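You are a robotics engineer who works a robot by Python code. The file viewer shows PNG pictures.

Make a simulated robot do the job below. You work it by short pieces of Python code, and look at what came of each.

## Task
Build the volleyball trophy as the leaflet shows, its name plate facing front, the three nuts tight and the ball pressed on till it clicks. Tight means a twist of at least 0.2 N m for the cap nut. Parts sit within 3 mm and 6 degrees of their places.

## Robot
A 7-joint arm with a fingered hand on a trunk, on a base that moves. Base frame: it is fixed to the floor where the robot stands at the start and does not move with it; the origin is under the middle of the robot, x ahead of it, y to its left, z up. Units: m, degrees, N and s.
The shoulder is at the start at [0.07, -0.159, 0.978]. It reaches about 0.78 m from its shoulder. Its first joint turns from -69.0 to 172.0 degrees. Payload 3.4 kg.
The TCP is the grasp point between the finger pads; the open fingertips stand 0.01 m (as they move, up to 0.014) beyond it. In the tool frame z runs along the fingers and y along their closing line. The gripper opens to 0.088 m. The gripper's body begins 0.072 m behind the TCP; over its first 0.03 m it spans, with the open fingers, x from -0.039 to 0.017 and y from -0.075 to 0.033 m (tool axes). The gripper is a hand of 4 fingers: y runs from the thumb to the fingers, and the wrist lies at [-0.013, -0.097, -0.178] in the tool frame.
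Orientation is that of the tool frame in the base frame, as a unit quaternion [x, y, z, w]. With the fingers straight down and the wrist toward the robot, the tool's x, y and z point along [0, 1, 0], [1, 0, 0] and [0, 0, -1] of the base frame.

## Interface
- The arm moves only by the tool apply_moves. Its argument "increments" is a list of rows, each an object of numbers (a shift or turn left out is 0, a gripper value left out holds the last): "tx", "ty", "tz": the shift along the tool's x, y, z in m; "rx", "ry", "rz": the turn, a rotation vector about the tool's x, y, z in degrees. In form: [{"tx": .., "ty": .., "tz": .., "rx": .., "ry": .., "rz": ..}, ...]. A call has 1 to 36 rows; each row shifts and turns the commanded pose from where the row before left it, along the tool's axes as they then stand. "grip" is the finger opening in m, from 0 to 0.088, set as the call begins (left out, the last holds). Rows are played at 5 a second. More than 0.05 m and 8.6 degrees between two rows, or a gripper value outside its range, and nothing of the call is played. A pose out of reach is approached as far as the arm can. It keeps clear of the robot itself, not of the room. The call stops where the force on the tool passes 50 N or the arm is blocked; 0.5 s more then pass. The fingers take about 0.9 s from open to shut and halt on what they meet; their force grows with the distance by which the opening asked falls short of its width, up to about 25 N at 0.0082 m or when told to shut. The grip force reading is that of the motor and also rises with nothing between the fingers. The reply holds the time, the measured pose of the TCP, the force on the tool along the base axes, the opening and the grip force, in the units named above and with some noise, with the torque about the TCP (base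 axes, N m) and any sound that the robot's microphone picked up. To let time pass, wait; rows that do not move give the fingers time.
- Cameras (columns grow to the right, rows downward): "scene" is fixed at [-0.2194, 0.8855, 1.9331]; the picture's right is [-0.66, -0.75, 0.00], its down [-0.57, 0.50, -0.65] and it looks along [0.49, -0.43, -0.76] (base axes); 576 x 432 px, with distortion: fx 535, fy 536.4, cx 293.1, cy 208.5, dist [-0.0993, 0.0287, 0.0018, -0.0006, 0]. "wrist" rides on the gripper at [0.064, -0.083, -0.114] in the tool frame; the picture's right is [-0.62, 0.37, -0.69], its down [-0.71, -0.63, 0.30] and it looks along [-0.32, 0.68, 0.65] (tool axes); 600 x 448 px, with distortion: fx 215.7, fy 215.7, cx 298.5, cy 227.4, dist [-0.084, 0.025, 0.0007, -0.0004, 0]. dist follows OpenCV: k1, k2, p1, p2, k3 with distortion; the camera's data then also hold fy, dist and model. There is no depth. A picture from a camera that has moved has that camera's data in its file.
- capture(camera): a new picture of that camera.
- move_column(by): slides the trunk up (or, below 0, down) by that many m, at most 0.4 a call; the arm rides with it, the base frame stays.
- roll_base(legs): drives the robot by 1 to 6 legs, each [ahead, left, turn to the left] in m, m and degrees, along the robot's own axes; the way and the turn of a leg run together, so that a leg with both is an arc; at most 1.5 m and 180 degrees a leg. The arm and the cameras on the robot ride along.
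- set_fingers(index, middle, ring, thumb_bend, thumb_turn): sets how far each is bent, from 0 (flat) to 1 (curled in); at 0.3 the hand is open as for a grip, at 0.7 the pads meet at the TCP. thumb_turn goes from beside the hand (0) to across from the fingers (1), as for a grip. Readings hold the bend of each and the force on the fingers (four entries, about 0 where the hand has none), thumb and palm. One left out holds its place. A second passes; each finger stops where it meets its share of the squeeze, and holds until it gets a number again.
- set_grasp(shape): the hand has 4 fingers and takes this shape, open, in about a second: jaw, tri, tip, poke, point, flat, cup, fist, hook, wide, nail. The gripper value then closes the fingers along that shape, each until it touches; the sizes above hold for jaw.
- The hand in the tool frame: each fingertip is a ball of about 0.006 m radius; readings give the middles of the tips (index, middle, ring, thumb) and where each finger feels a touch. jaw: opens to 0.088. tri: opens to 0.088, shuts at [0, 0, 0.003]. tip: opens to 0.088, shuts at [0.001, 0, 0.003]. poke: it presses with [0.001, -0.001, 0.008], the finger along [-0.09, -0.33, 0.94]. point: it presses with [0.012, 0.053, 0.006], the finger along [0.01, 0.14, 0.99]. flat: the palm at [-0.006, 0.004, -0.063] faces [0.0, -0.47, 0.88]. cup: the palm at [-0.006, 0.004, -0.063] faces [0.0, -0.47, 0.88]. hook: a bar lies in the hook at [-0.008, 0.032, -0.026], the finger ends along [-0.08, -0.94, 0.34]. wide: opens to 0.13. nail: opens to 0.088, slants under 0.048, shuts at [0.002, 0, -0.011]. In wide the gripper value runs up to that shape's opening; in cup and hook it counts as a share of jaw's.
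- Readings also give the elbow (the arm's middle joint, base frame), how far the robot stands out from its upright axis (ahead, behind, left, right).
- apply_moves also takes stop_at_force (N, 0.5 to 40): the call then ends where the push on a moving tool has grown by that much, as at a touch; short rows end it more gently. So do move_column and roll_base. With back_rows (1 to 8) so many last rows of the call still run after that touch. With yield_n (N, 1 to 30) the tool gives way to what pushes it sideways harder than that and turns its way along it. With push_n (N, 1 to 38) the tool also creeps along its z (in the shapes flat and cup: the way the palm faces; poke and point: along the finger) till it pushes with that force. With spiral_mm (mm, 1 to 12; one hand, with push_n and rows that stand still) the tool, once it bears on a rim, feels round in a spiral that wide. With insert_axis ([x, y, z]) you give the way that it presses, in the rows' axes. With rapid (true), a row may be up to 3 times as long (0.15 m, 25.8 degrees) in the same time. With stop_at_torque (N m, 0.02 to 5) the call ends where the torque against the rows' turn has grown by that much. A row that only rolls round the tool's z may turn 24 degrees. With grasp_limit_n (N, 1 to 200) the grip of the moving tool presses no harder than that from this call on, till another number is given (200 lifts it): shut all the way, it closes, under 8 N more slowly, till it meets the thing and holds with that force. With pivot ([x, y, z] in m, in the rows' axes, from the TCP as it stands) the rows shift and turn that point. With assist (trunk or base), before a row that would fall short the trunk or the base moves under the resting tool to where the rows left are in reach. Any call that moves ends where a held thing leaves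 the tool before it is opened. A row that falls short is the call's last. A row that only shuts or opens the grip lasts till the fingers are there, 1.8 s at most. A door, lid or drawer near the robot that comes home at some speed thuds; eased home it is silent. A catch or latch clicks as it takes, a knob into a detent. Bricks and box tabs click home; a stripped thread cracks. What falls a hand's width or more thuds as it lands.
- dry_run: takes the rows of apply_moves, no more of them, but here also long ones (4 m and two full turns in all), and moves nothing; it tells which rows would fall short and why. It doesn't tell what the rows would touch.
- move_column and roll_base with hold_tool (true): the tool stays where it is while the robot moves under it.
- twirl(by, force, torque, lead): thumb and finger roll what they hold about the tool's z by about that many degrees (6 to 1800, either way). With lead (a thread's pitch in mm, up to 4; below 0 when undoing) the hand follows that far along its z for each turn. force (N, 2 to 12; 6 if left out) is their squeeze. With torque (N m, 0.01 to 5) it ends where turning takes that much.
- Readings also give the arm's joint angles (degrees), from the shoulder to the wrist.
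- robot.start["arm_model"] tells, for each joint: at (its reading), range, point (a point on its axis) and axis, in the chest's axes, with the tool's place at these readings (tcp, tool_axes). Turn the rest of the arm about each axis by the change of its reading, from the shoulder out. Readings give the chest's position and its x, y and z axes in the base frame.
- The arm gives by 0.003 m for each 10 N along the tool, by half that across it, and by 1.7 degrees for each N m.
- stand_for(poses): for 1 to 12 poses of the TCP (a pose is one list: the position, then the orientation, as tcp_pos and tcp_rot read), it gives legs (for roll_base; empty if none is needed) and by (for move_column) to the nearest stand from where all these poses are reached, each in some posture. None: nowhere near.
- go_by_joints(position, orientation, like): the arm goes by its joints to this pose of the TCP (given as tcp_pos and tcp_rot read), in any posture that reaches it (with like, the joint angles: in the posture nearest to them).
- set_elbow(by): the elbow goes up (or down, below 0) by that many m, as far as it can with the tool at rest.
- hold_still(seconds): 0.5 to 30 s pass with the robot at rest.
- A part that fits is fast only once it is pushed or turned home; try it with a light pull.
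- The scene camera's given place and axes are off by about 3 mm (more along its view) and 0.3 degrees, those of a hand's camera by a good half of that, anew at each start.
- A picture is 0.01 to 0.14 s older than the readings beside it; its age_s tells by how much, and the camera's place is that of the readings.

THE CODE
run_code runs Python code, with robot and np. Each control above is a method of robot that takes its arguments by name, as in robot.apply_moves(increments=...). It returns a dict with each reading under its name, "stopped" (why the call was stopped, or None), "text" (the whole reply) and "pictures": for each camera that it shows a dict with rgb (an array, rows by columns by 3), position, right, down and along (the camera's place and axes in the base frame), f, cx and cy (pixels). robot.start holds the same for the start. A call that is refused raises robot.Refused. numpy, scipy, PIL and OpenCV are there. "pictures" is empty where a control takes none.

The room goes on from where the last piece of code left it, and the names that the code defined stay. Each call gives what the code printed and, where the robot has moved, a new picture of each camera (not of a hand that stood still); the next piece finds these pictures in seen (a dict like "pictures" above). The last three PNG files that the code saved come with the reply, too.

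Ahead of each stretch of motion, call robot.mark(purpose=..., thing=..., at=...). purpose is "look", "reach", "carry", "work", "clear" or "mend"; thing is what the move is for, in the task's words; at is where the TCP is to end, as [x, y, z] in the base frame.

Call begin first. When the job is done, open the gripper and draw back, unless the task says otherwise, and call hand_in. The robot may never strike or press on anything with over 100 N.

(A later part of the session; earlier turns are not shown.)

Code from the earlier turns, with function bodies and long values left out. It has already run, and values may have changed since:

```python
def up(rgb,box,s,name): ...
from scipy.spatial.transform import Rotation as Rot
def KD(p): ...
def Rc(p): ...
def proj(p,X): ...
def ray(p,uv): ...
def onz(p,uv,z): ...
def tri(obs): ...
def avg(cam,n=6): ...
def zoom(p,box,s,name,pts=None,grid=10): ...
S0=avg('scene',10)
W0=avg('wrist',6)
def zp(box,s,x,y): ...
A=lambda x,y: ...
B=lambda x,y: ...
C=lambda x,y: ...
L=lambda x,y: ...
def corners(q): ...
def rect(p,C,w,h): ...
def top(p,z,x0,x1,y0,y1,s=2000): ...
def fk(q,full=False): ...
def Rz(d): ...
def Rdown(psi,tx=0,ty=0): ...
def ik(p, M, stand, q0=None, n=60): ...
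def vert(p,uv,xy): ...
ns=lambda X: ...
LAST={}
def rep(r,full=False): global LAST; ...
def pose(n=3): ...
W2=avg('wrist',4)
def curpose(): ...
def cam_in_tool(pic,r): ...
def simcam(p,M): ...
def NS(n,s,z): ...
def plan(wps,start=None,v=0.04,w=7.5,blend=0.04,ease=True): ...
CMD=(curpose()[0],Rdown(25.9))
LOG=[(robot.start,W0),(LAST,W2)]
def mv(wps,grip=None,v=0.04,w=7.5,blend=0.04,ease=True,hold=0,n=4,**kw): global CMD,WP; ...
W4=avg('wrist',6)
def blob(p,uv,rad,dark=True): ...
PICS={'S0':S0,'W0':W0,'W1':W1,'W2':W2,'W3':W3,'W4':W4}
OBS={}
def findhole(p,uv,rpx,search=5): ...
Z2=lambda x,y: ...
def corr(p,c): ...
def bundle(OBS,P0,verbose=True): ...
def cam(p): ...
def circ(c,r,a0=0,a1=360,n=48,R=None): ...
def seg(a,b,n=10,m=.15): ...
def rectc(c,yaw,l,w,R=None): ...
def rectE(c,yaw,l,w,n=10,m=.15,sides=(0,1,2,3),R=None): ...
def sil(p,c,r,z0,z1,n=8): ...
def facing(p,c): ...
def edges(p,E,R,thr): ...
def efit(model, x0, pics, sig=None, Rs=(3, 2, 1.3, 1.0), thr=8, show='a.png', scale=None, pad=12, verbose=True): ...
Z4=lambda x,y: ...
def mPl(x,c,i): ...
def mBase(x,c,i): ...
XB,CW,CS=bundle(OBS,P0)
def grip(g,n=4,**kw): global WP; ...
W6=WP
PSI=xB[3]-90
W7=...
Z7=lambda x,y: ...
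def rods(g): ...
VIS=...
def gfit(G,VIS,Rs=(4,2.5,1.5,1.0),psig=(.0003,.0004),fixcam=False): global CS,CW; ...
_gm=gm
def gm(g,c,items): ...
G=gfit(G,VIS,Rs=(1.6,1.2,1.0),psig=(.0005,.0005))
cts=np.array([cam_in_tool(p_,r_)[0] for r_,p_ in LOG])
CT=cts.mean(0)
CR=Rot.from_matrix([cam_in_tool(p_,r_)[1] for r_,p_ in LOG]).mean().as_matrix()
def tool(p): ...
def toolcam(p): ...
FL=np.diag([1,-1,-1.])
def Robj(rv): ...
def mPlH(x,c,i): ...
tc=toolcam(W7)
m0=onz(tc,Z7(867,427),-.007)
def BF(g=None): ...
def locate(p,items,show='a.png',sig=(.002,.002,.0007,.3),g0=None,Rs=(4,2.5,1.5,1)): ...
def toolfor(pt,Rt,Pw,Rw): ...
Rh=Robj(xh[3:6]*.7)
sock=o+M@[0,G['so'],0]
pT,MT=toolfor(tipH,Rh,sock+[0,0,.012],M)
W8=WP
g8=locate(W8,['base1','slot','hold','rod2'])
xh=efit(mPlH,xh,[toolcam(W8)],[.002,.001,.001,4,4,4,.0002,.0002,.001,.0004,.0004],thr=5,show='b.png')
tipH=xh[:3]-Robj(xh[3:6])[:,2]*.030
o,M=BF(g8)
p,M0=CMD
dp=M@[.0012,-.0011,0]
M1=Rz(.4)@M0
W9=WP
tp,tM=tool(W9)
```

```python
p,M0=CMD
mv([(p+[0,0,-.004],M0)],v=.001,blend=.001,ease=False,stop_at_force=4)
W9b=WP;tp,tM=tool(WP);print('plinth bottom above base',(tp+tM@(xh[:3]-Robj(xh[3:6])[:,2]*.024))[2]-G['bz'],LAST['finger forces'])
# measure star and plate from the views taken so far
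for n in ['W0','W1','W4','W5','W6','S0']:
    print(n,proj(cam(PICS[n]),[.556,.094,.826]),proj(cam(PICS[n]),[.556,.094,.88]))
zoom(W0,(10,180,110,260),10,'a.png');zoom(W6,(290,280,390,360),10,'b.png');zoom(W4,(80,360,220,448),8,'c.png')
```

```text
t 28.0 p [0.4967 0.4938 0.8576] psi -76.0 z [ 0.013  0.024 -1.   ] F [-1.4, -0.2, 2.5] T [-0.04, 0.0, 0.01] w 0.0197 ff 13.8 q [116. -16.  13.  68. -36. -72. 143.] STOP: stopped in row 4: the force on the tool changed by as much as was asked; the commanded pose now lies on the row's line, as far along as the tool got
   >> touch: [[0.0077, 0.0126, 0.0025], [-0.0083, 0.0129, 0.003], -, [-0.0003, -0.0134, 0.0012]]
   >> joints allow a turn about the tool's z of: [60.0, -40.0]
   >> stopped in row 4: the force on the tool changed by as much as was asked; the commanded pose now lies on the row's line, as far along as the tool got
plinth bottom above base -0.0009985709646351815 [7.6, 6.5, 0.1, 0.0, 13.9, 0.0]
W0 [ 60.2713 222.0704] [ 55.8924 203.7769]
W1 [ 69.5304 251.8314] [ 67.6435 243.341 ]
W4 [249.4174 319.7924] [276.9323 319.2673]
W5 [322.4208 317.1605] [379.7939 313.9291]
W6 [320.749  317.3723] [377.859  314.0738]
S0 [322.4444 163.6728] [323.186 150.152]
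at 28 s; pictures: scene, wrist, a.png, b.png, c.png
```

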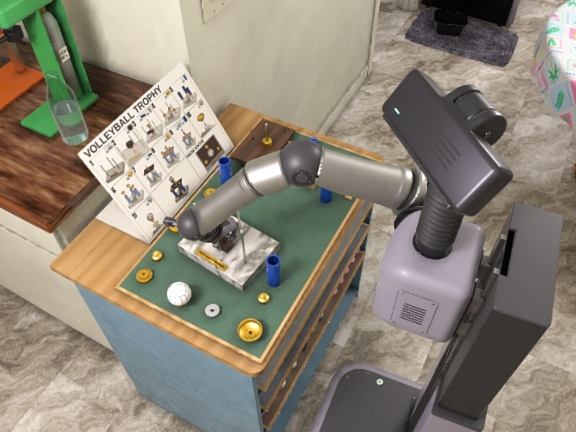

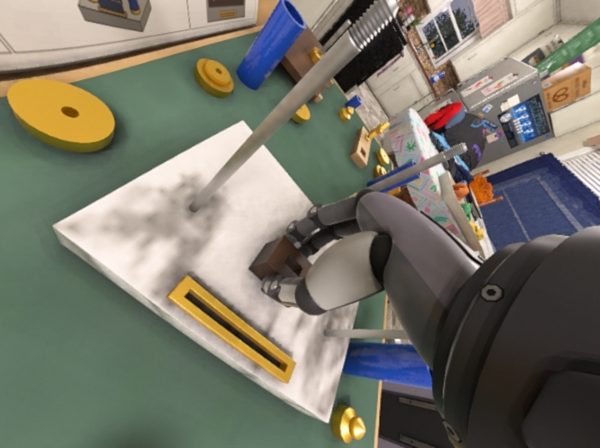

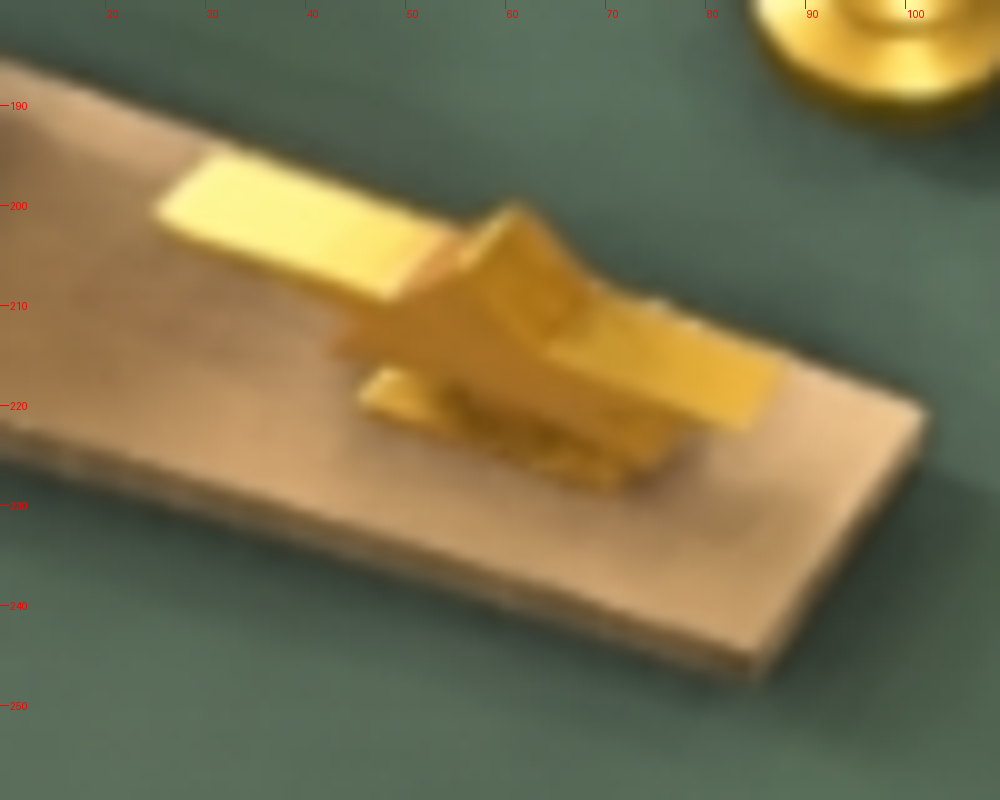

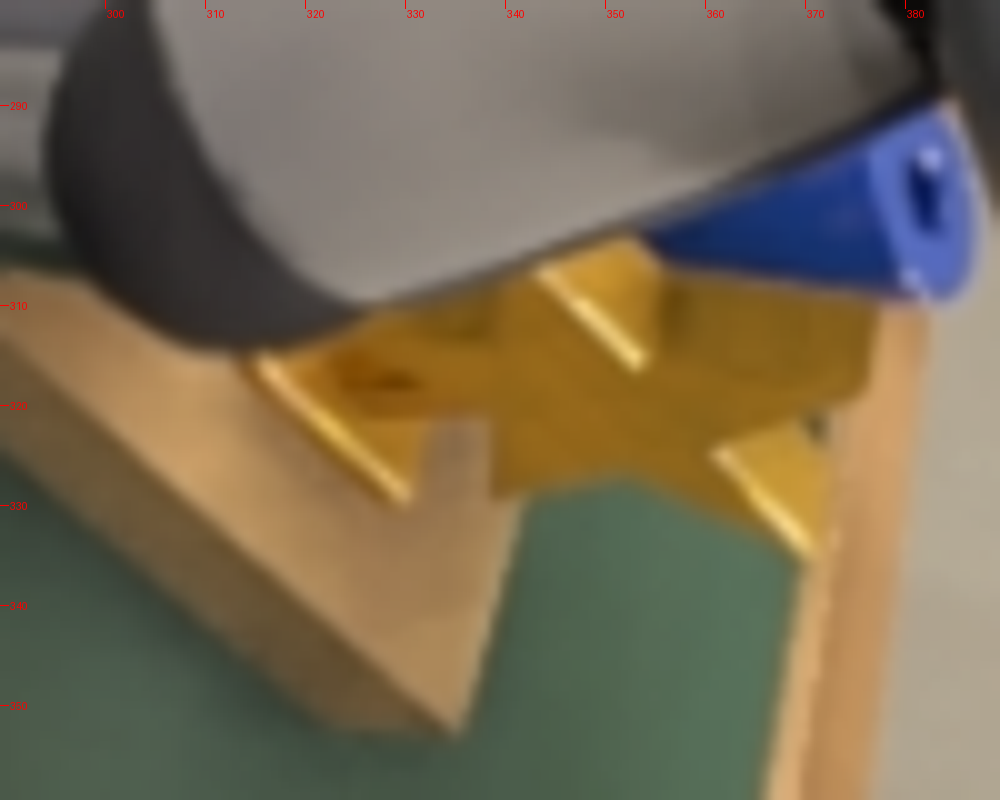

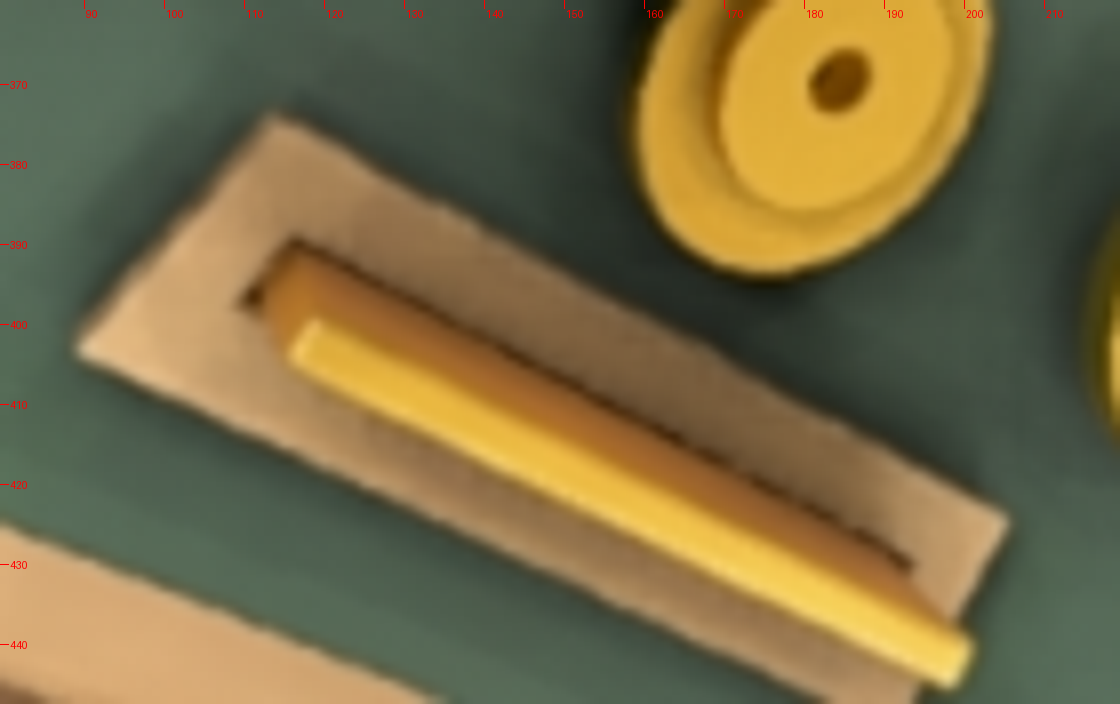

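```python
Zc=lambda x,y:zp((80,360),8,x,y)
for z in [.84,.845,.85]:
    a,b=onz(cam(W4),Zc(302,340),z),onz(cam(W4),Zc(960,662),z);print(a,b,np.linalg.norm(a-b),proj(cam(S0),[a,b]))
a,b=onz(cam(W4),Zc(302,340),.845),onz(cam(W4),Zc(960,662),.845)
def mPt(x,c,i): return rectE(x[:3],x[3],x[4],x[5],10,.08,(0,2)) if i else np.vstack([rectE(x[:3],x[3],x[4],x[5],12,.08,(0,2)),rectE(x[:3],x[3],x[4],x[5],3,.3,(1,3))])
xP=efit(mPt,[*(a+b)/2,111,.079,.004],[W4],[.005,.005,.004,5,.0005,.001])
print(onz(cam(W4),Zc(270,262),.822),onz(cam(W4),Zc(905,575),.822))
pP=xP[:3]
p,M0=CMD
wps=[(p+[0,0,.17],M0),([.47,.36,1.04],Rdown(-45)),([.44,.16,1.0],Rdown(10)),([pP[0],pP[1],.93],Rdown(xP[3]-90))]
rows,_=plan(wps+[([pP[0],pP[1],.84],None)]);print(len(rows),robot.dry_run(increments=rows)['text'])
```

```text
[0.4254 0.1178 0.84  ] [0.4539 0.0437 0.84  ] 0.0794092378833737 [[348.8654 189.3246]
 [360.1051 171.0319]]
[0.4256 0.1192 0.845 ] [0.4534 0.0467 0.845 ] 0.07769500054527835 [[348.607  188.3137]
 [359.6501 170.384 ]]
[0.4257 0.1206 0.85  ] [0.453  0.0497 0.85  ] 0.07598076320718303 [[348.3471 187.2969]
 [359.1919 169.7314]]
fit [  0.4394   0.0826   0.8447 110.935    0.079    0.0034] 
  sd [0.0001 0.0008 0.0018 0.2379 0.0005 0.0002] n 30 med 0.07
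[0.4256 0.1212 0.822 ] [0.4553 0.0457 0.822 ]
23 every row is in reach
fingertips at the last pose, as now bent (base frame): [[0.453, 0.096, 0.836], [0.459, 0.08, 0.836], [0.445, 0.061, 0.895], [0.425, 0.076, 0.837]]
at 28 s; pictures: scene, wrist, a.png
```

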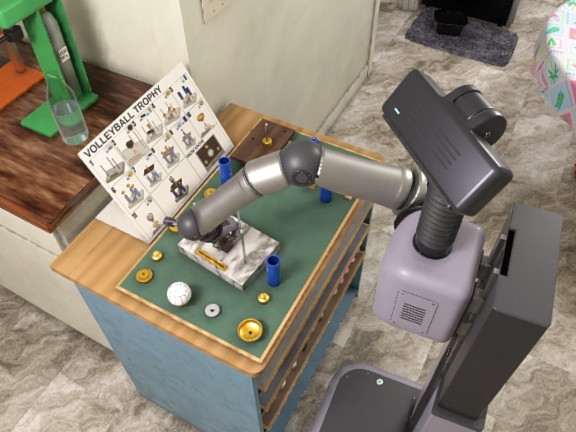

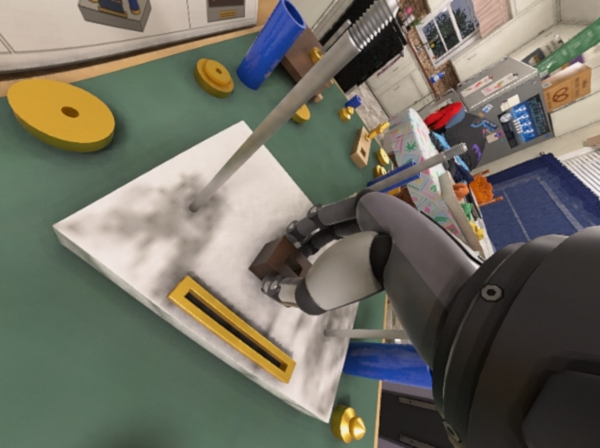

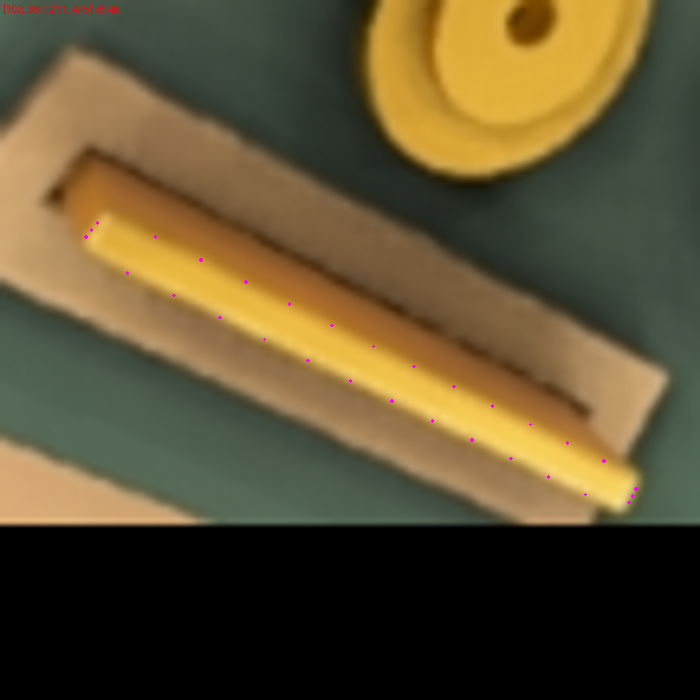

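```python
robot.mark(purpose='clear',thing='plinth',at=(p+[0,0,.17]).tolist())
grip(0.038);W10=WP
robot.mark(purpose='reach',thing='name plate',at=[float(pP[0]),float(pP[1]),0.838])
wps[-1]=([pP[0],pP[1],.90],Rdown(xP[3]-90));wps.insert(-1,([pP[0],pP[1],.95],Rdown(xP[3]-90)))
mv(wps);W11=WP
xP=efit(mPt,xP,[W11,W4],[.005,.005,.004,5,.0005,.001])
zoom(W11,(150,200,350,400),5,'b.png')
```

```text
t 29.4 p [0.4971 0.4938 0.8558] psi -76.0 z [ 0.013  0.024 -1.   ] F [-0.4, 1.0, -0.3] T [0.0, 0.03, 0.03] w 0.0375 ff 0.0 q [116. -16.  13.  68. -36. -72. 143.] STOP: None
   >> mean force: [-0.31, -0.31, 0.91]
   >> joints allow a turn about the tool's z of: [60.0, -40.0]
  tips [[0.0069, 0.0246, 0.0024], [-0.0077, 0.025, 0.0031], [-0.0209, -0.006, -0.0472], [0.0006, -0.0259, 0.0014]] [0.0, 0.1, 0.1, 0.0, 0.1, 0.0]
t 35.1 p [0.4402 0.0803 0.8988] psi 21.3 z [-0.005  0.011 -1.   ] F [0.6, -0.1, -0.6] T [0.0, 0.04, -0.02] w 0.0376 ff 0.1 q [ 130.  139.   64.  128. -110.  -73.   -3.] STOP: None
   >> joints allow a turn about the tool's z of: [120.0, -190.0]
fit [  0.4397   0.0805   0.8415 110.9709   0.0795   0.0035] 
  sd [0.0001 0.0003 0.0005 0.2627 0.0006 0.0002] n 46 med 0.13
at 35 s; pictures: scene, wrist, a.png, b.png
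```

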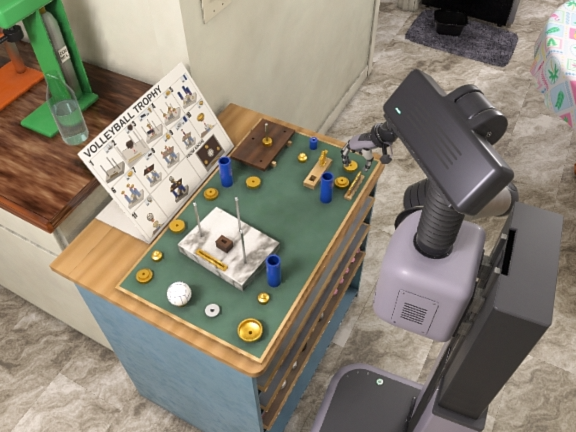

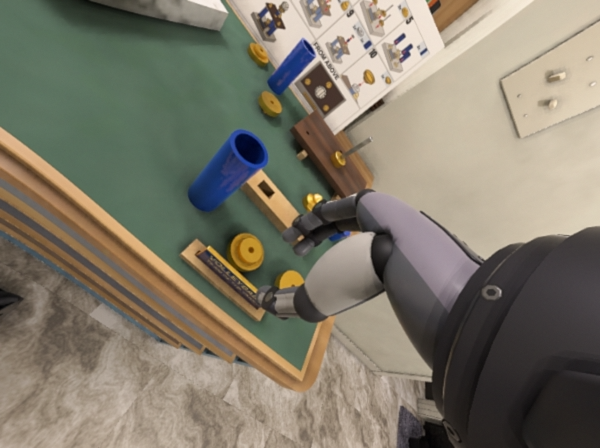

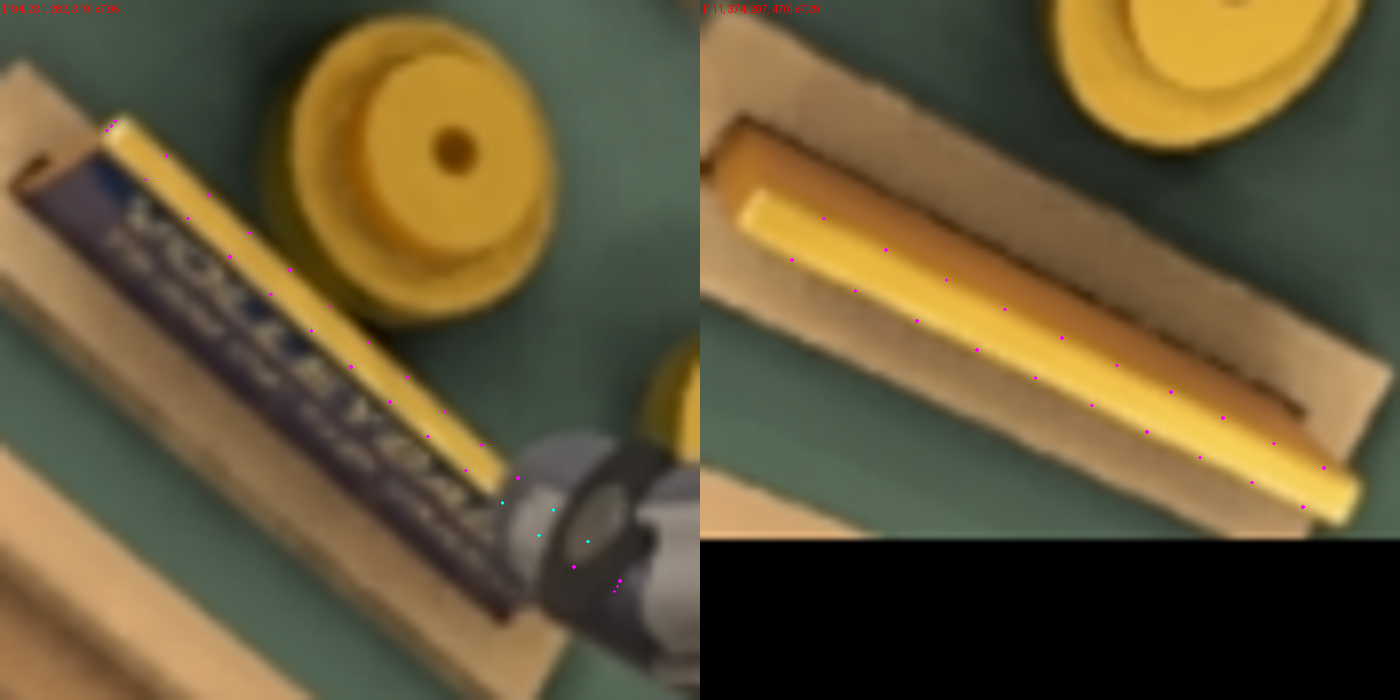

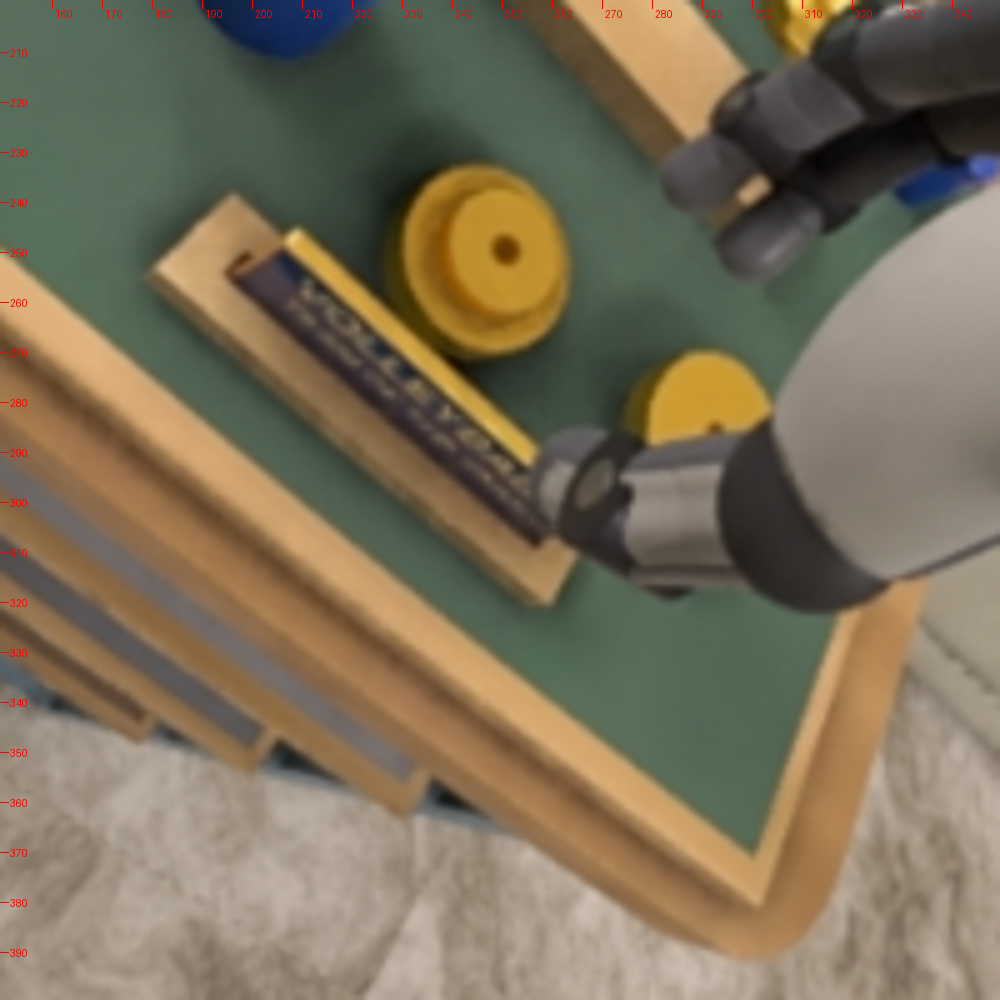

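```python
print(LAST['elbow'])
def trk(p=None):
    tp,tM=tool(p or WP);e=tp-CMD[0];rv=Rot.from_matrix(tM@CMD[1].T).as_rotvec();print('  tracking err',e,np.degrees(rv));return e,rv
e,rv=trk()
Mg=Rot.from_rotvec(-rv).as_matrix()@Rdown(xP[3]-90)
mv([(np.array([xP[0],xP[1],.8372])-e,Mg)],grip=.022,v=.02);W12=WP;trk()
xP2=efit(lambda x,c,i:np.vstack([seg(*[rectc(x[:3],x[3],x[4],x[5])[k] for k in (0,1)],12,.03)[:5],seg(*[rectc(x[:3],x[3],x[4],x[5])[k] for k in (3,2)],12,.03)[:5],rectE(x[:3],x[3],x[4],x[5],3,.3,(3,))]),xP,[W12],[.003,.003,.0005,2,.0002,.0005],Rs=(4,2,1))
tp,tM=tool(W12);print('plate in tool',tM.T@(xP2[:3]-tp))
```

```text
[0.0853, -0.0269, 0.9876]
  tracking err [ 0.0023 -0.0024 -0.0014] [0.3914 0.2492 0.3147]
t 36.7 p [0.4395 0.0823 0.8372] psi 20.8 z [-0.003 -0.001 -1.   ] F [0.4, 0.0, 0.8] T [0.01, -0.03, 0.01] w 0.021 ff 0.0 q [ 117.  136.   56.  125. -114.  -53.    1.] STOP: None
   >> joints allow a turn about the tool's z of: [90.0, -190.0]
  tracking err [ 0.0017 -0.0013 -0.0018] [0.2552 0.4561 0.0939]
fit [  0.4378   0.0807   0.8415 110.3717   0.0795   0.004 ] 
  sd [0.0006 0.0003 0.0005 0.9257 0.0002 0.0003] n 13 med 0.03
plate in tool [-0.0004 -0.0017 -0.0047]
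at 37 s; pictures: scene, wrist, a.png
```

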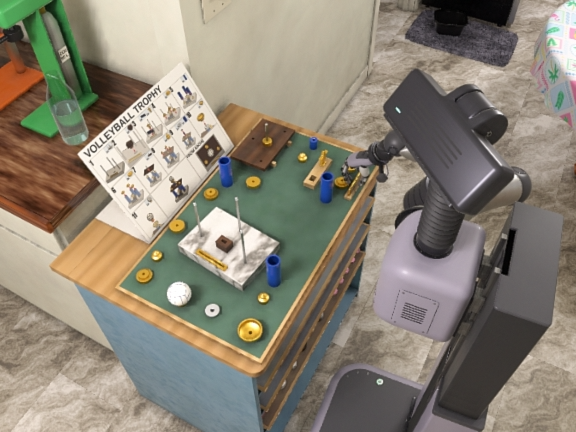

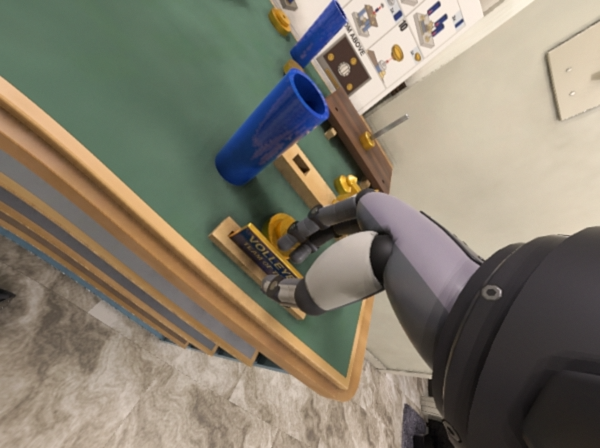

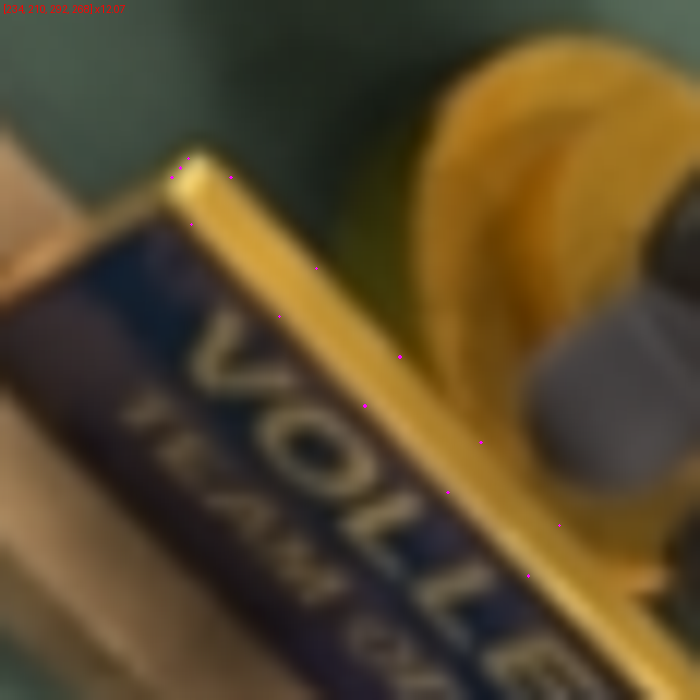

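```python
p,M0=CMD
mv([(p+M0@[0,-.001,0],M0)],grip=0.0,hold=4,grasp_limit_n=14);W13=WP
print(LAST['fingertips'],LAST['finger forces'])
zoom(W13,(200,190,350,330),7,'a.png')
o,M=BF();slot=o+M@[0,G['ho'],G['hh']];print(slot)
p,M0=CMD
wps=[(p+[0,0,.09],M0),([.43,.17,1.0],Rdown(5)),([.45,.42,1.04],Rdown(-55)),([slot[0],slot[1],1.03],Rdown(PSI)),([slot[0],slot[1],.90],Rdown(PSI))]
rows,_=plan(wps,v=.04);print(len(rows),robot.dry_run(increments=rows)['text'])
```

```text
t 38.3 p [0.4374 0.0823 0.8384] psi 20.6 z [-0.002  0.001 -1.   ] F [0.3, 0.1, -0.5] T [0.0, -0.02, 0.0] w 0.0004 ff 13.7 q [ 117.  136.   56.  126. -114.  -53.    1.] STOP: None
   >> mean force: [0.36, -0.1, 0.36]
   >> touch: [[0.0078, 0.001, 0.0041], [-0.0074, 0.0018, 0.0027], -, [-0.0005, -0.0035, 0.0022]]
   >> joints allow a turn about the tool's z of: [90.0, -190.0]
[[0.0089, 0.0042, 0.0031], [-0.0074, 0.004, 0.003], [-0.0207, -0.0058, -0.049], [-0.0005, -0.0073, 0.0019]] [7.6, 5.4, 0.0, 0.0, 11.9, 0.0]
[0.4812 0.5424 0.8502]
22 would fall short: row 7, 8, 9, 10 (row 7: joint 4 at its end (1 is at the shoulder); short by 0.021 m and 4.0 degrees; another posture of the arm reaches the last pose; with assist the robot looks for a place from which the rows are in reach)
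fingertips at the last pose, as now bent (base frame): [[0.491, 0.54, 0.896], [0.475, 0.535, 0.897], [0.46, 0.543, 0.949], [0.48, 0.549, 0.898]]
at 38 s; pictures: scene, wrist, a.png
```

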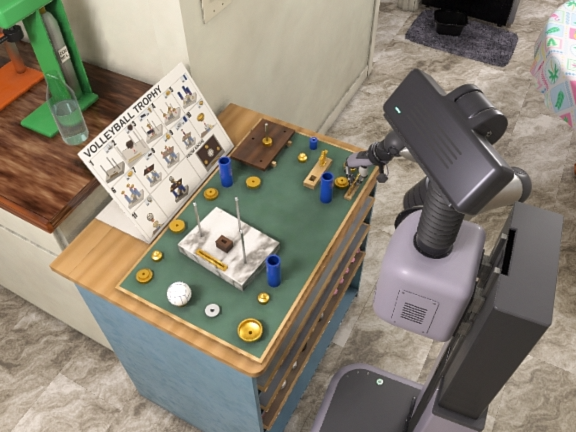

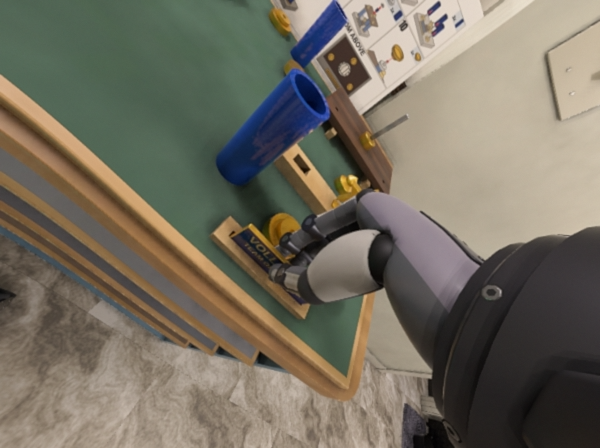

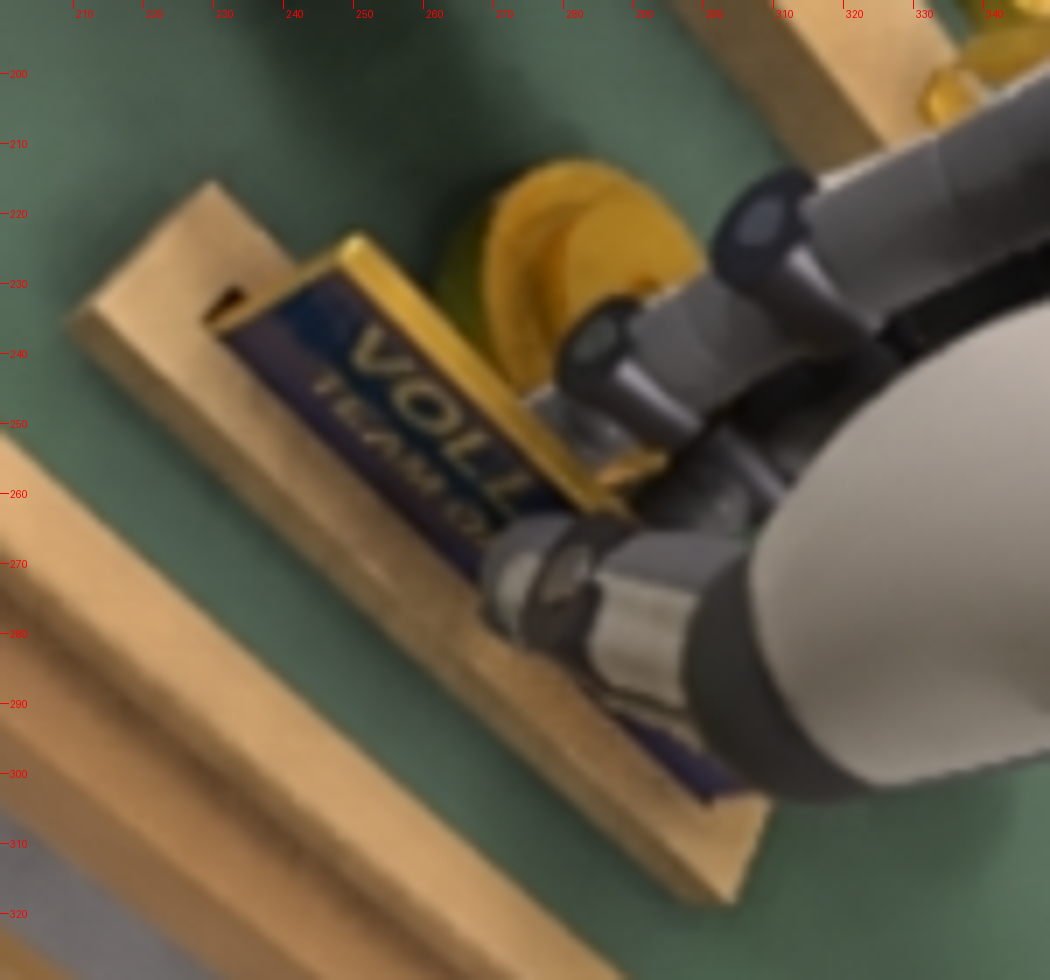

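```python
wps=[(p+[0,0,.07],M0),([.49,.13,.98],Rdown(10)),([.52,.25,1.02],Rdown(-20)),([.50,.45,1.04],Rdown(-62)),([slot[0],slot[1],1.02],Rdown(PSI)),([slot[0],slot[1],.90],Rdown(PSI))]
rows,_=plan(wps,v=.035);d=robot.dry_run(increments=rows);print(len(rows),d['text'])
if 'every row' in d['text']:
    robot.mark(purpose='carry',thing='name plate',at=[float(slot[0]),float(slot[1]),0.865])
    mv(wps,v=.035);W14=WP;trk();print(LAST['fingertips'],LAST['finger forces'],LAST['elbow'])
    zoom(W14,(150,190,350,390),6,'a.png')
```

```text
23 every row is in reach
fingertips at the last pose, as now bent (base frame): [[0.49, 0.54, 0.896], [0.475, 0.535, 0.897], [0.46, 0.543, 0.949], [0.48, 0.549, 0.898]]
t 44.2 p [0.4812 0.5416 0.8998] psi -76.0 z [-0.008  0.003 -1.   ] F [0.4, 0.4, -1.0] T [0.01, 0.0, -0.02] w 0.0 ff 14.3 q [109.  -8.  40.  56. -60. -95. 149.] STOP: None
   >> touch: [[0.0056, 0.0001, 0.0025], [-0.0058, 0.0011, 0.0035], -, [0.0001, -0.0029, 0.0021]]
   >> joints allow a turn about the tool's z of: [30.0, -130.0]
  tracking err [ 0.0011 -0.0003 -0.    ] [0.2508 0.442  0.3513]
[[0.0056, 0.0041, 0.004], [-0.0054, 0.0038, 0.0031], [-0.0208, -0.0039, -0.0548], [-0.0005, -0.0073, 0.0019]] [7.5, 5.8, 0.0, 0.0, 13.3, 0.1] [0.3371, 0.3832, 1.1892]
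at 44 s; pictures: scene, wrist, a.png
```

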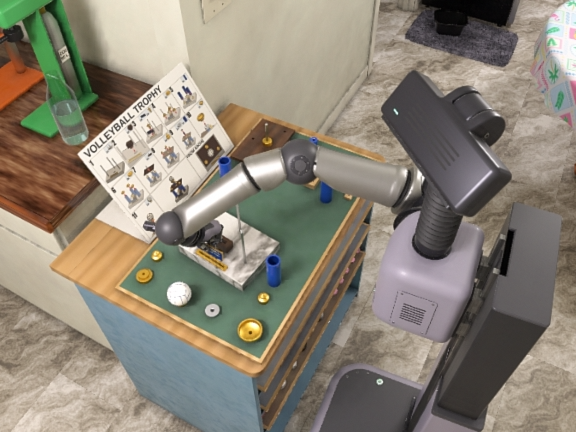

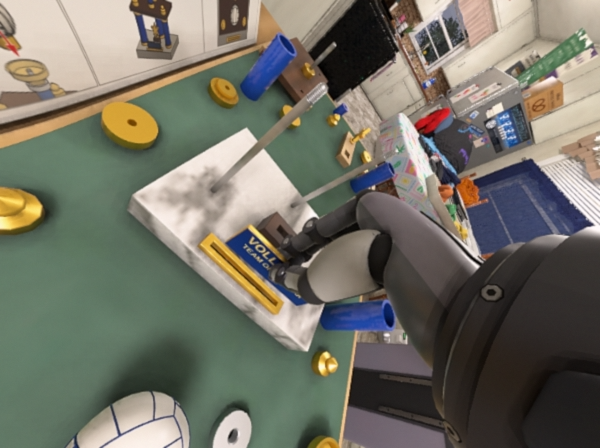

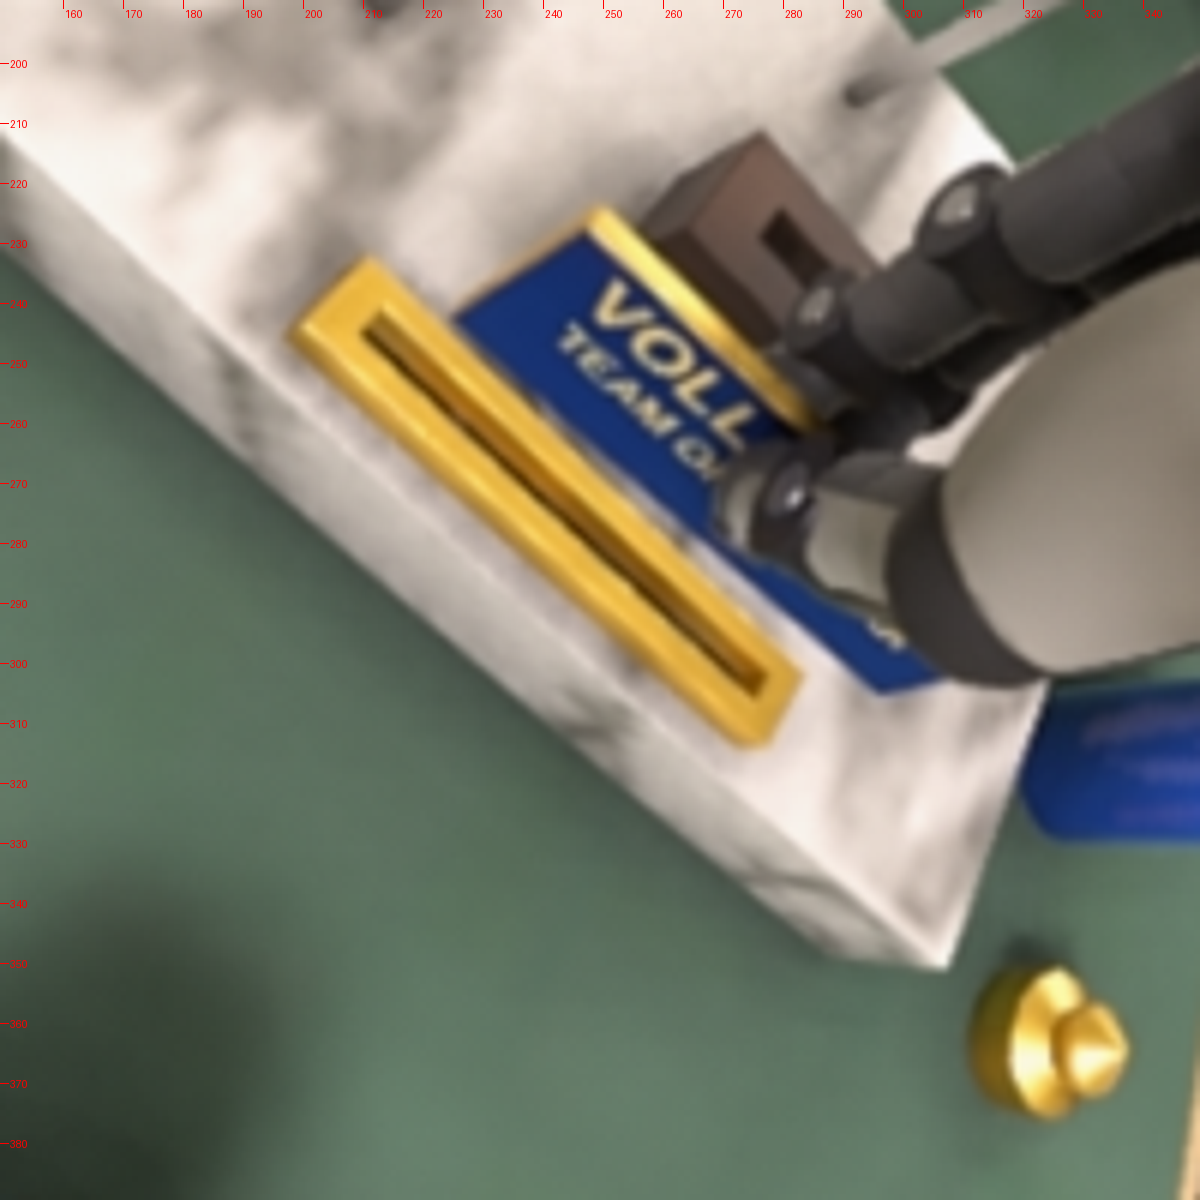

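```python
Zd=lambda x,y:zp((150,190),6,x,y)
tc=toolcam(W14)
def ony(p,uv,y): d=ray(p,uv);return p['position']+d*(y-p['position'][1])/d[1]
for u in [(585,232),(453,318),(882,695),(808,432),(945,680)]: print(ony(tc,Zd(*u),-.0033))
def plateC(x):
    R_=Robj(x[3:6]);o=x[:3];L_,H_,T_=x[6:9]
    f=lambda a,b,c_:o+R_@[a*L_/2,b*T_/2,-c_*H_+.008]
    return f,R_
def mPtH(x,c,i):
    f,R_=plateC(x)
    return np.vstack([seg(f(1,1,0),f(0.1,1,0),8,.08),seg(f(1,-1,0),f(0.3,-1,0),6,.08),seg(f(1,1,0),f(1,1,1),8),seg(f(1,1,1),f(-1,1,1),16,.05),seg(f(-1,1,1),f(-1,1,.65),4,.2),seg(f(1,1,0),f(1,-1,0),2,.35)])
xq=efit(mPtH,[-.0004,-.0015,.003,0,0,0,.0795,.028,.0035],[tc],[.002,.0007,.002,4,4,4,.0005,.004,.0003],Rs=(4,2.5,1.5,1),show='b.png')
g14=locate(W14,['base2','slot','hold'])
def relplate(W,xq,g):
    f,R_=plateC(xq);tp,tM=tool(W);o,M=BF(g)
    e=[M.T@(tp+tM@f(a,0,1)-o)-[0,g['ho'],g['hh']] for a in (1,0,-1)];rv=np.degrees(Rot.from_matrix(M.T@tM@R_).as_rotvec());print('bottom edge rel slot',np.array(e),rv);return e[1],rv
e,rv=relplate(W14,xq,g14)
```

```text
[ 0.0377 -0.0033 -0.0027]
[ 0.0364 -0.0033  0.0295]
[-0.0422 -0.0033  0.0239]
[ 0.0046 -0.0033 -0.0064]
[-0.0404 -0.0033  0.0101]
fit [-0.0016 -0.0016  0.003   3.7919 -0.5348 -1.8603  0.0795  0.0293  0.004 ] 
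  sd [0.0005 0.0006 0.0014 5.4152 1.9502 1.3316 0.0005 0.0042 0.0004] n 42 med 0.05
fit [ 0.4972  0.4812  0.8422 13.7539] 
  sd [0.0004 0.0004 0.0005 0.2682] n 48 med 0.2
  base shift [ 0.0008  0.0012 -0.0001  0.0542]
bottom edge rel slot [[ 0.0376  0.0031  0.025 ]
 [-0.0021  0.0016  0.0256]
 [-0.0418  0.0001  0.0261]] [4.145  0.9092 2.1645]
at 44 s; pictures: b.png, a.png
```

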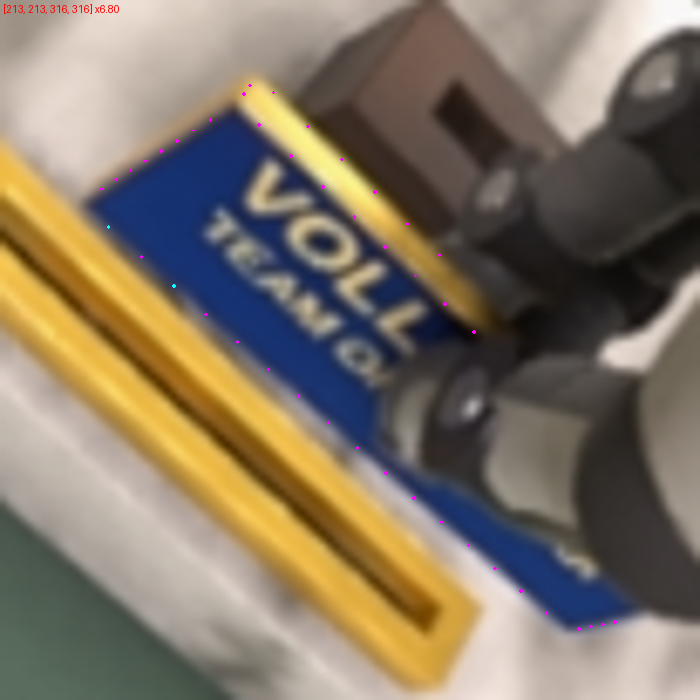

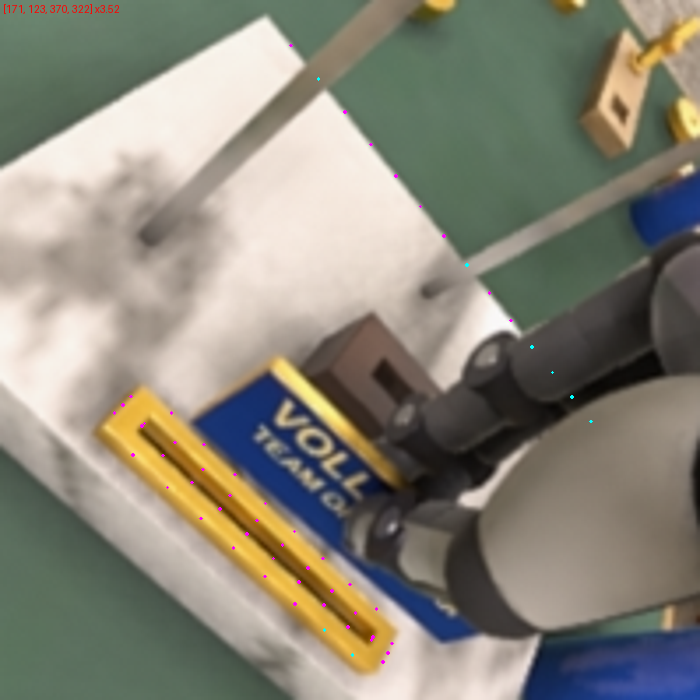

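```python
def adjust(W,pt_tool,dp_world,rv_world):
    # new commanded pose: turn by rv about the held point, shift it by dp
    p,M0=CMD;dR=Rot.from_rotvec(np.radians(rv_world)).as_matrix();M1=dR@M0
    return p+M0@pt_tool+dp_world-M1@pt_tool,M1
f,R_=plateC(xq);o,M=BF(g14)
p1,M1=adjust(W14,f(0,0,1),M@(np.array([0,0,.004])-e),-M@(rv*[.75,.8,.9]))
mv([(p1,M1)],v=.008);W15=WP;trk()
xq=efit(mPtH,xq,[toolcam(W15),toolcam(W14)],[.002,.0007,.002,4,4,4,.0005,.002,.0003],Rs=(1.5,1),show='b.png')
g15=locate(W15,['base2','slot','hold'])
e,rv=relplate(W15,xq,g15)
zoom(W15,(190,200,330,340),8,'c.png')
```

```text
t 45.7 p [0.4841 0.5427 0.8794] psi -78.1 z [ 0.021 -0.048 -0.999] F [0.8, 0.5, -0.4] T [0.01, -0.01, -0.01] w 0.0 ff 13.9 q [104. -12.  38.  50. -60. -97. 150.] STOP: None
   >> touch: [[0.0059, 0.0016, 0.0025], [-0.0066, 0.0013, 0.0023], -, [-0.0002, -0.003, 0.002]]
   >> joints allow a turn about the tool's z of: [20.0, -250.0]
  tracking err [-0.0001 -0.0001  0.0003] [0.1975 0.2048 0.1365]
fit [-0.0017 -0.0016  0.0031  3.7998 -0.522  -1.856   0.0795  0.0292  0.0041] 
  sd [0.0004 0.0005 0.0009 1.9857 0.8858 0.6098 0.0005 0.0015 0.0002] n 84 med 0.09
fit [ 0.4963  0.4808  0.8423 13.5911] 
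  sd [0.0005 0.0004 0.0004 0.3201] n 38 med 0.11
  base shift [-0.0001  0.0008 -0.0001 -0.1086]
bottom edge rel slot [[ 0.0396  0.0007  0.0043]
 [-0.0001  0.0006  0.0043]
 [-0.0399  0.0005  0.0042]] [ 0.9291 -0.0673  0.1799]
at 46 s; pictures: scene, wrist, b.png, a.png, c.png
```

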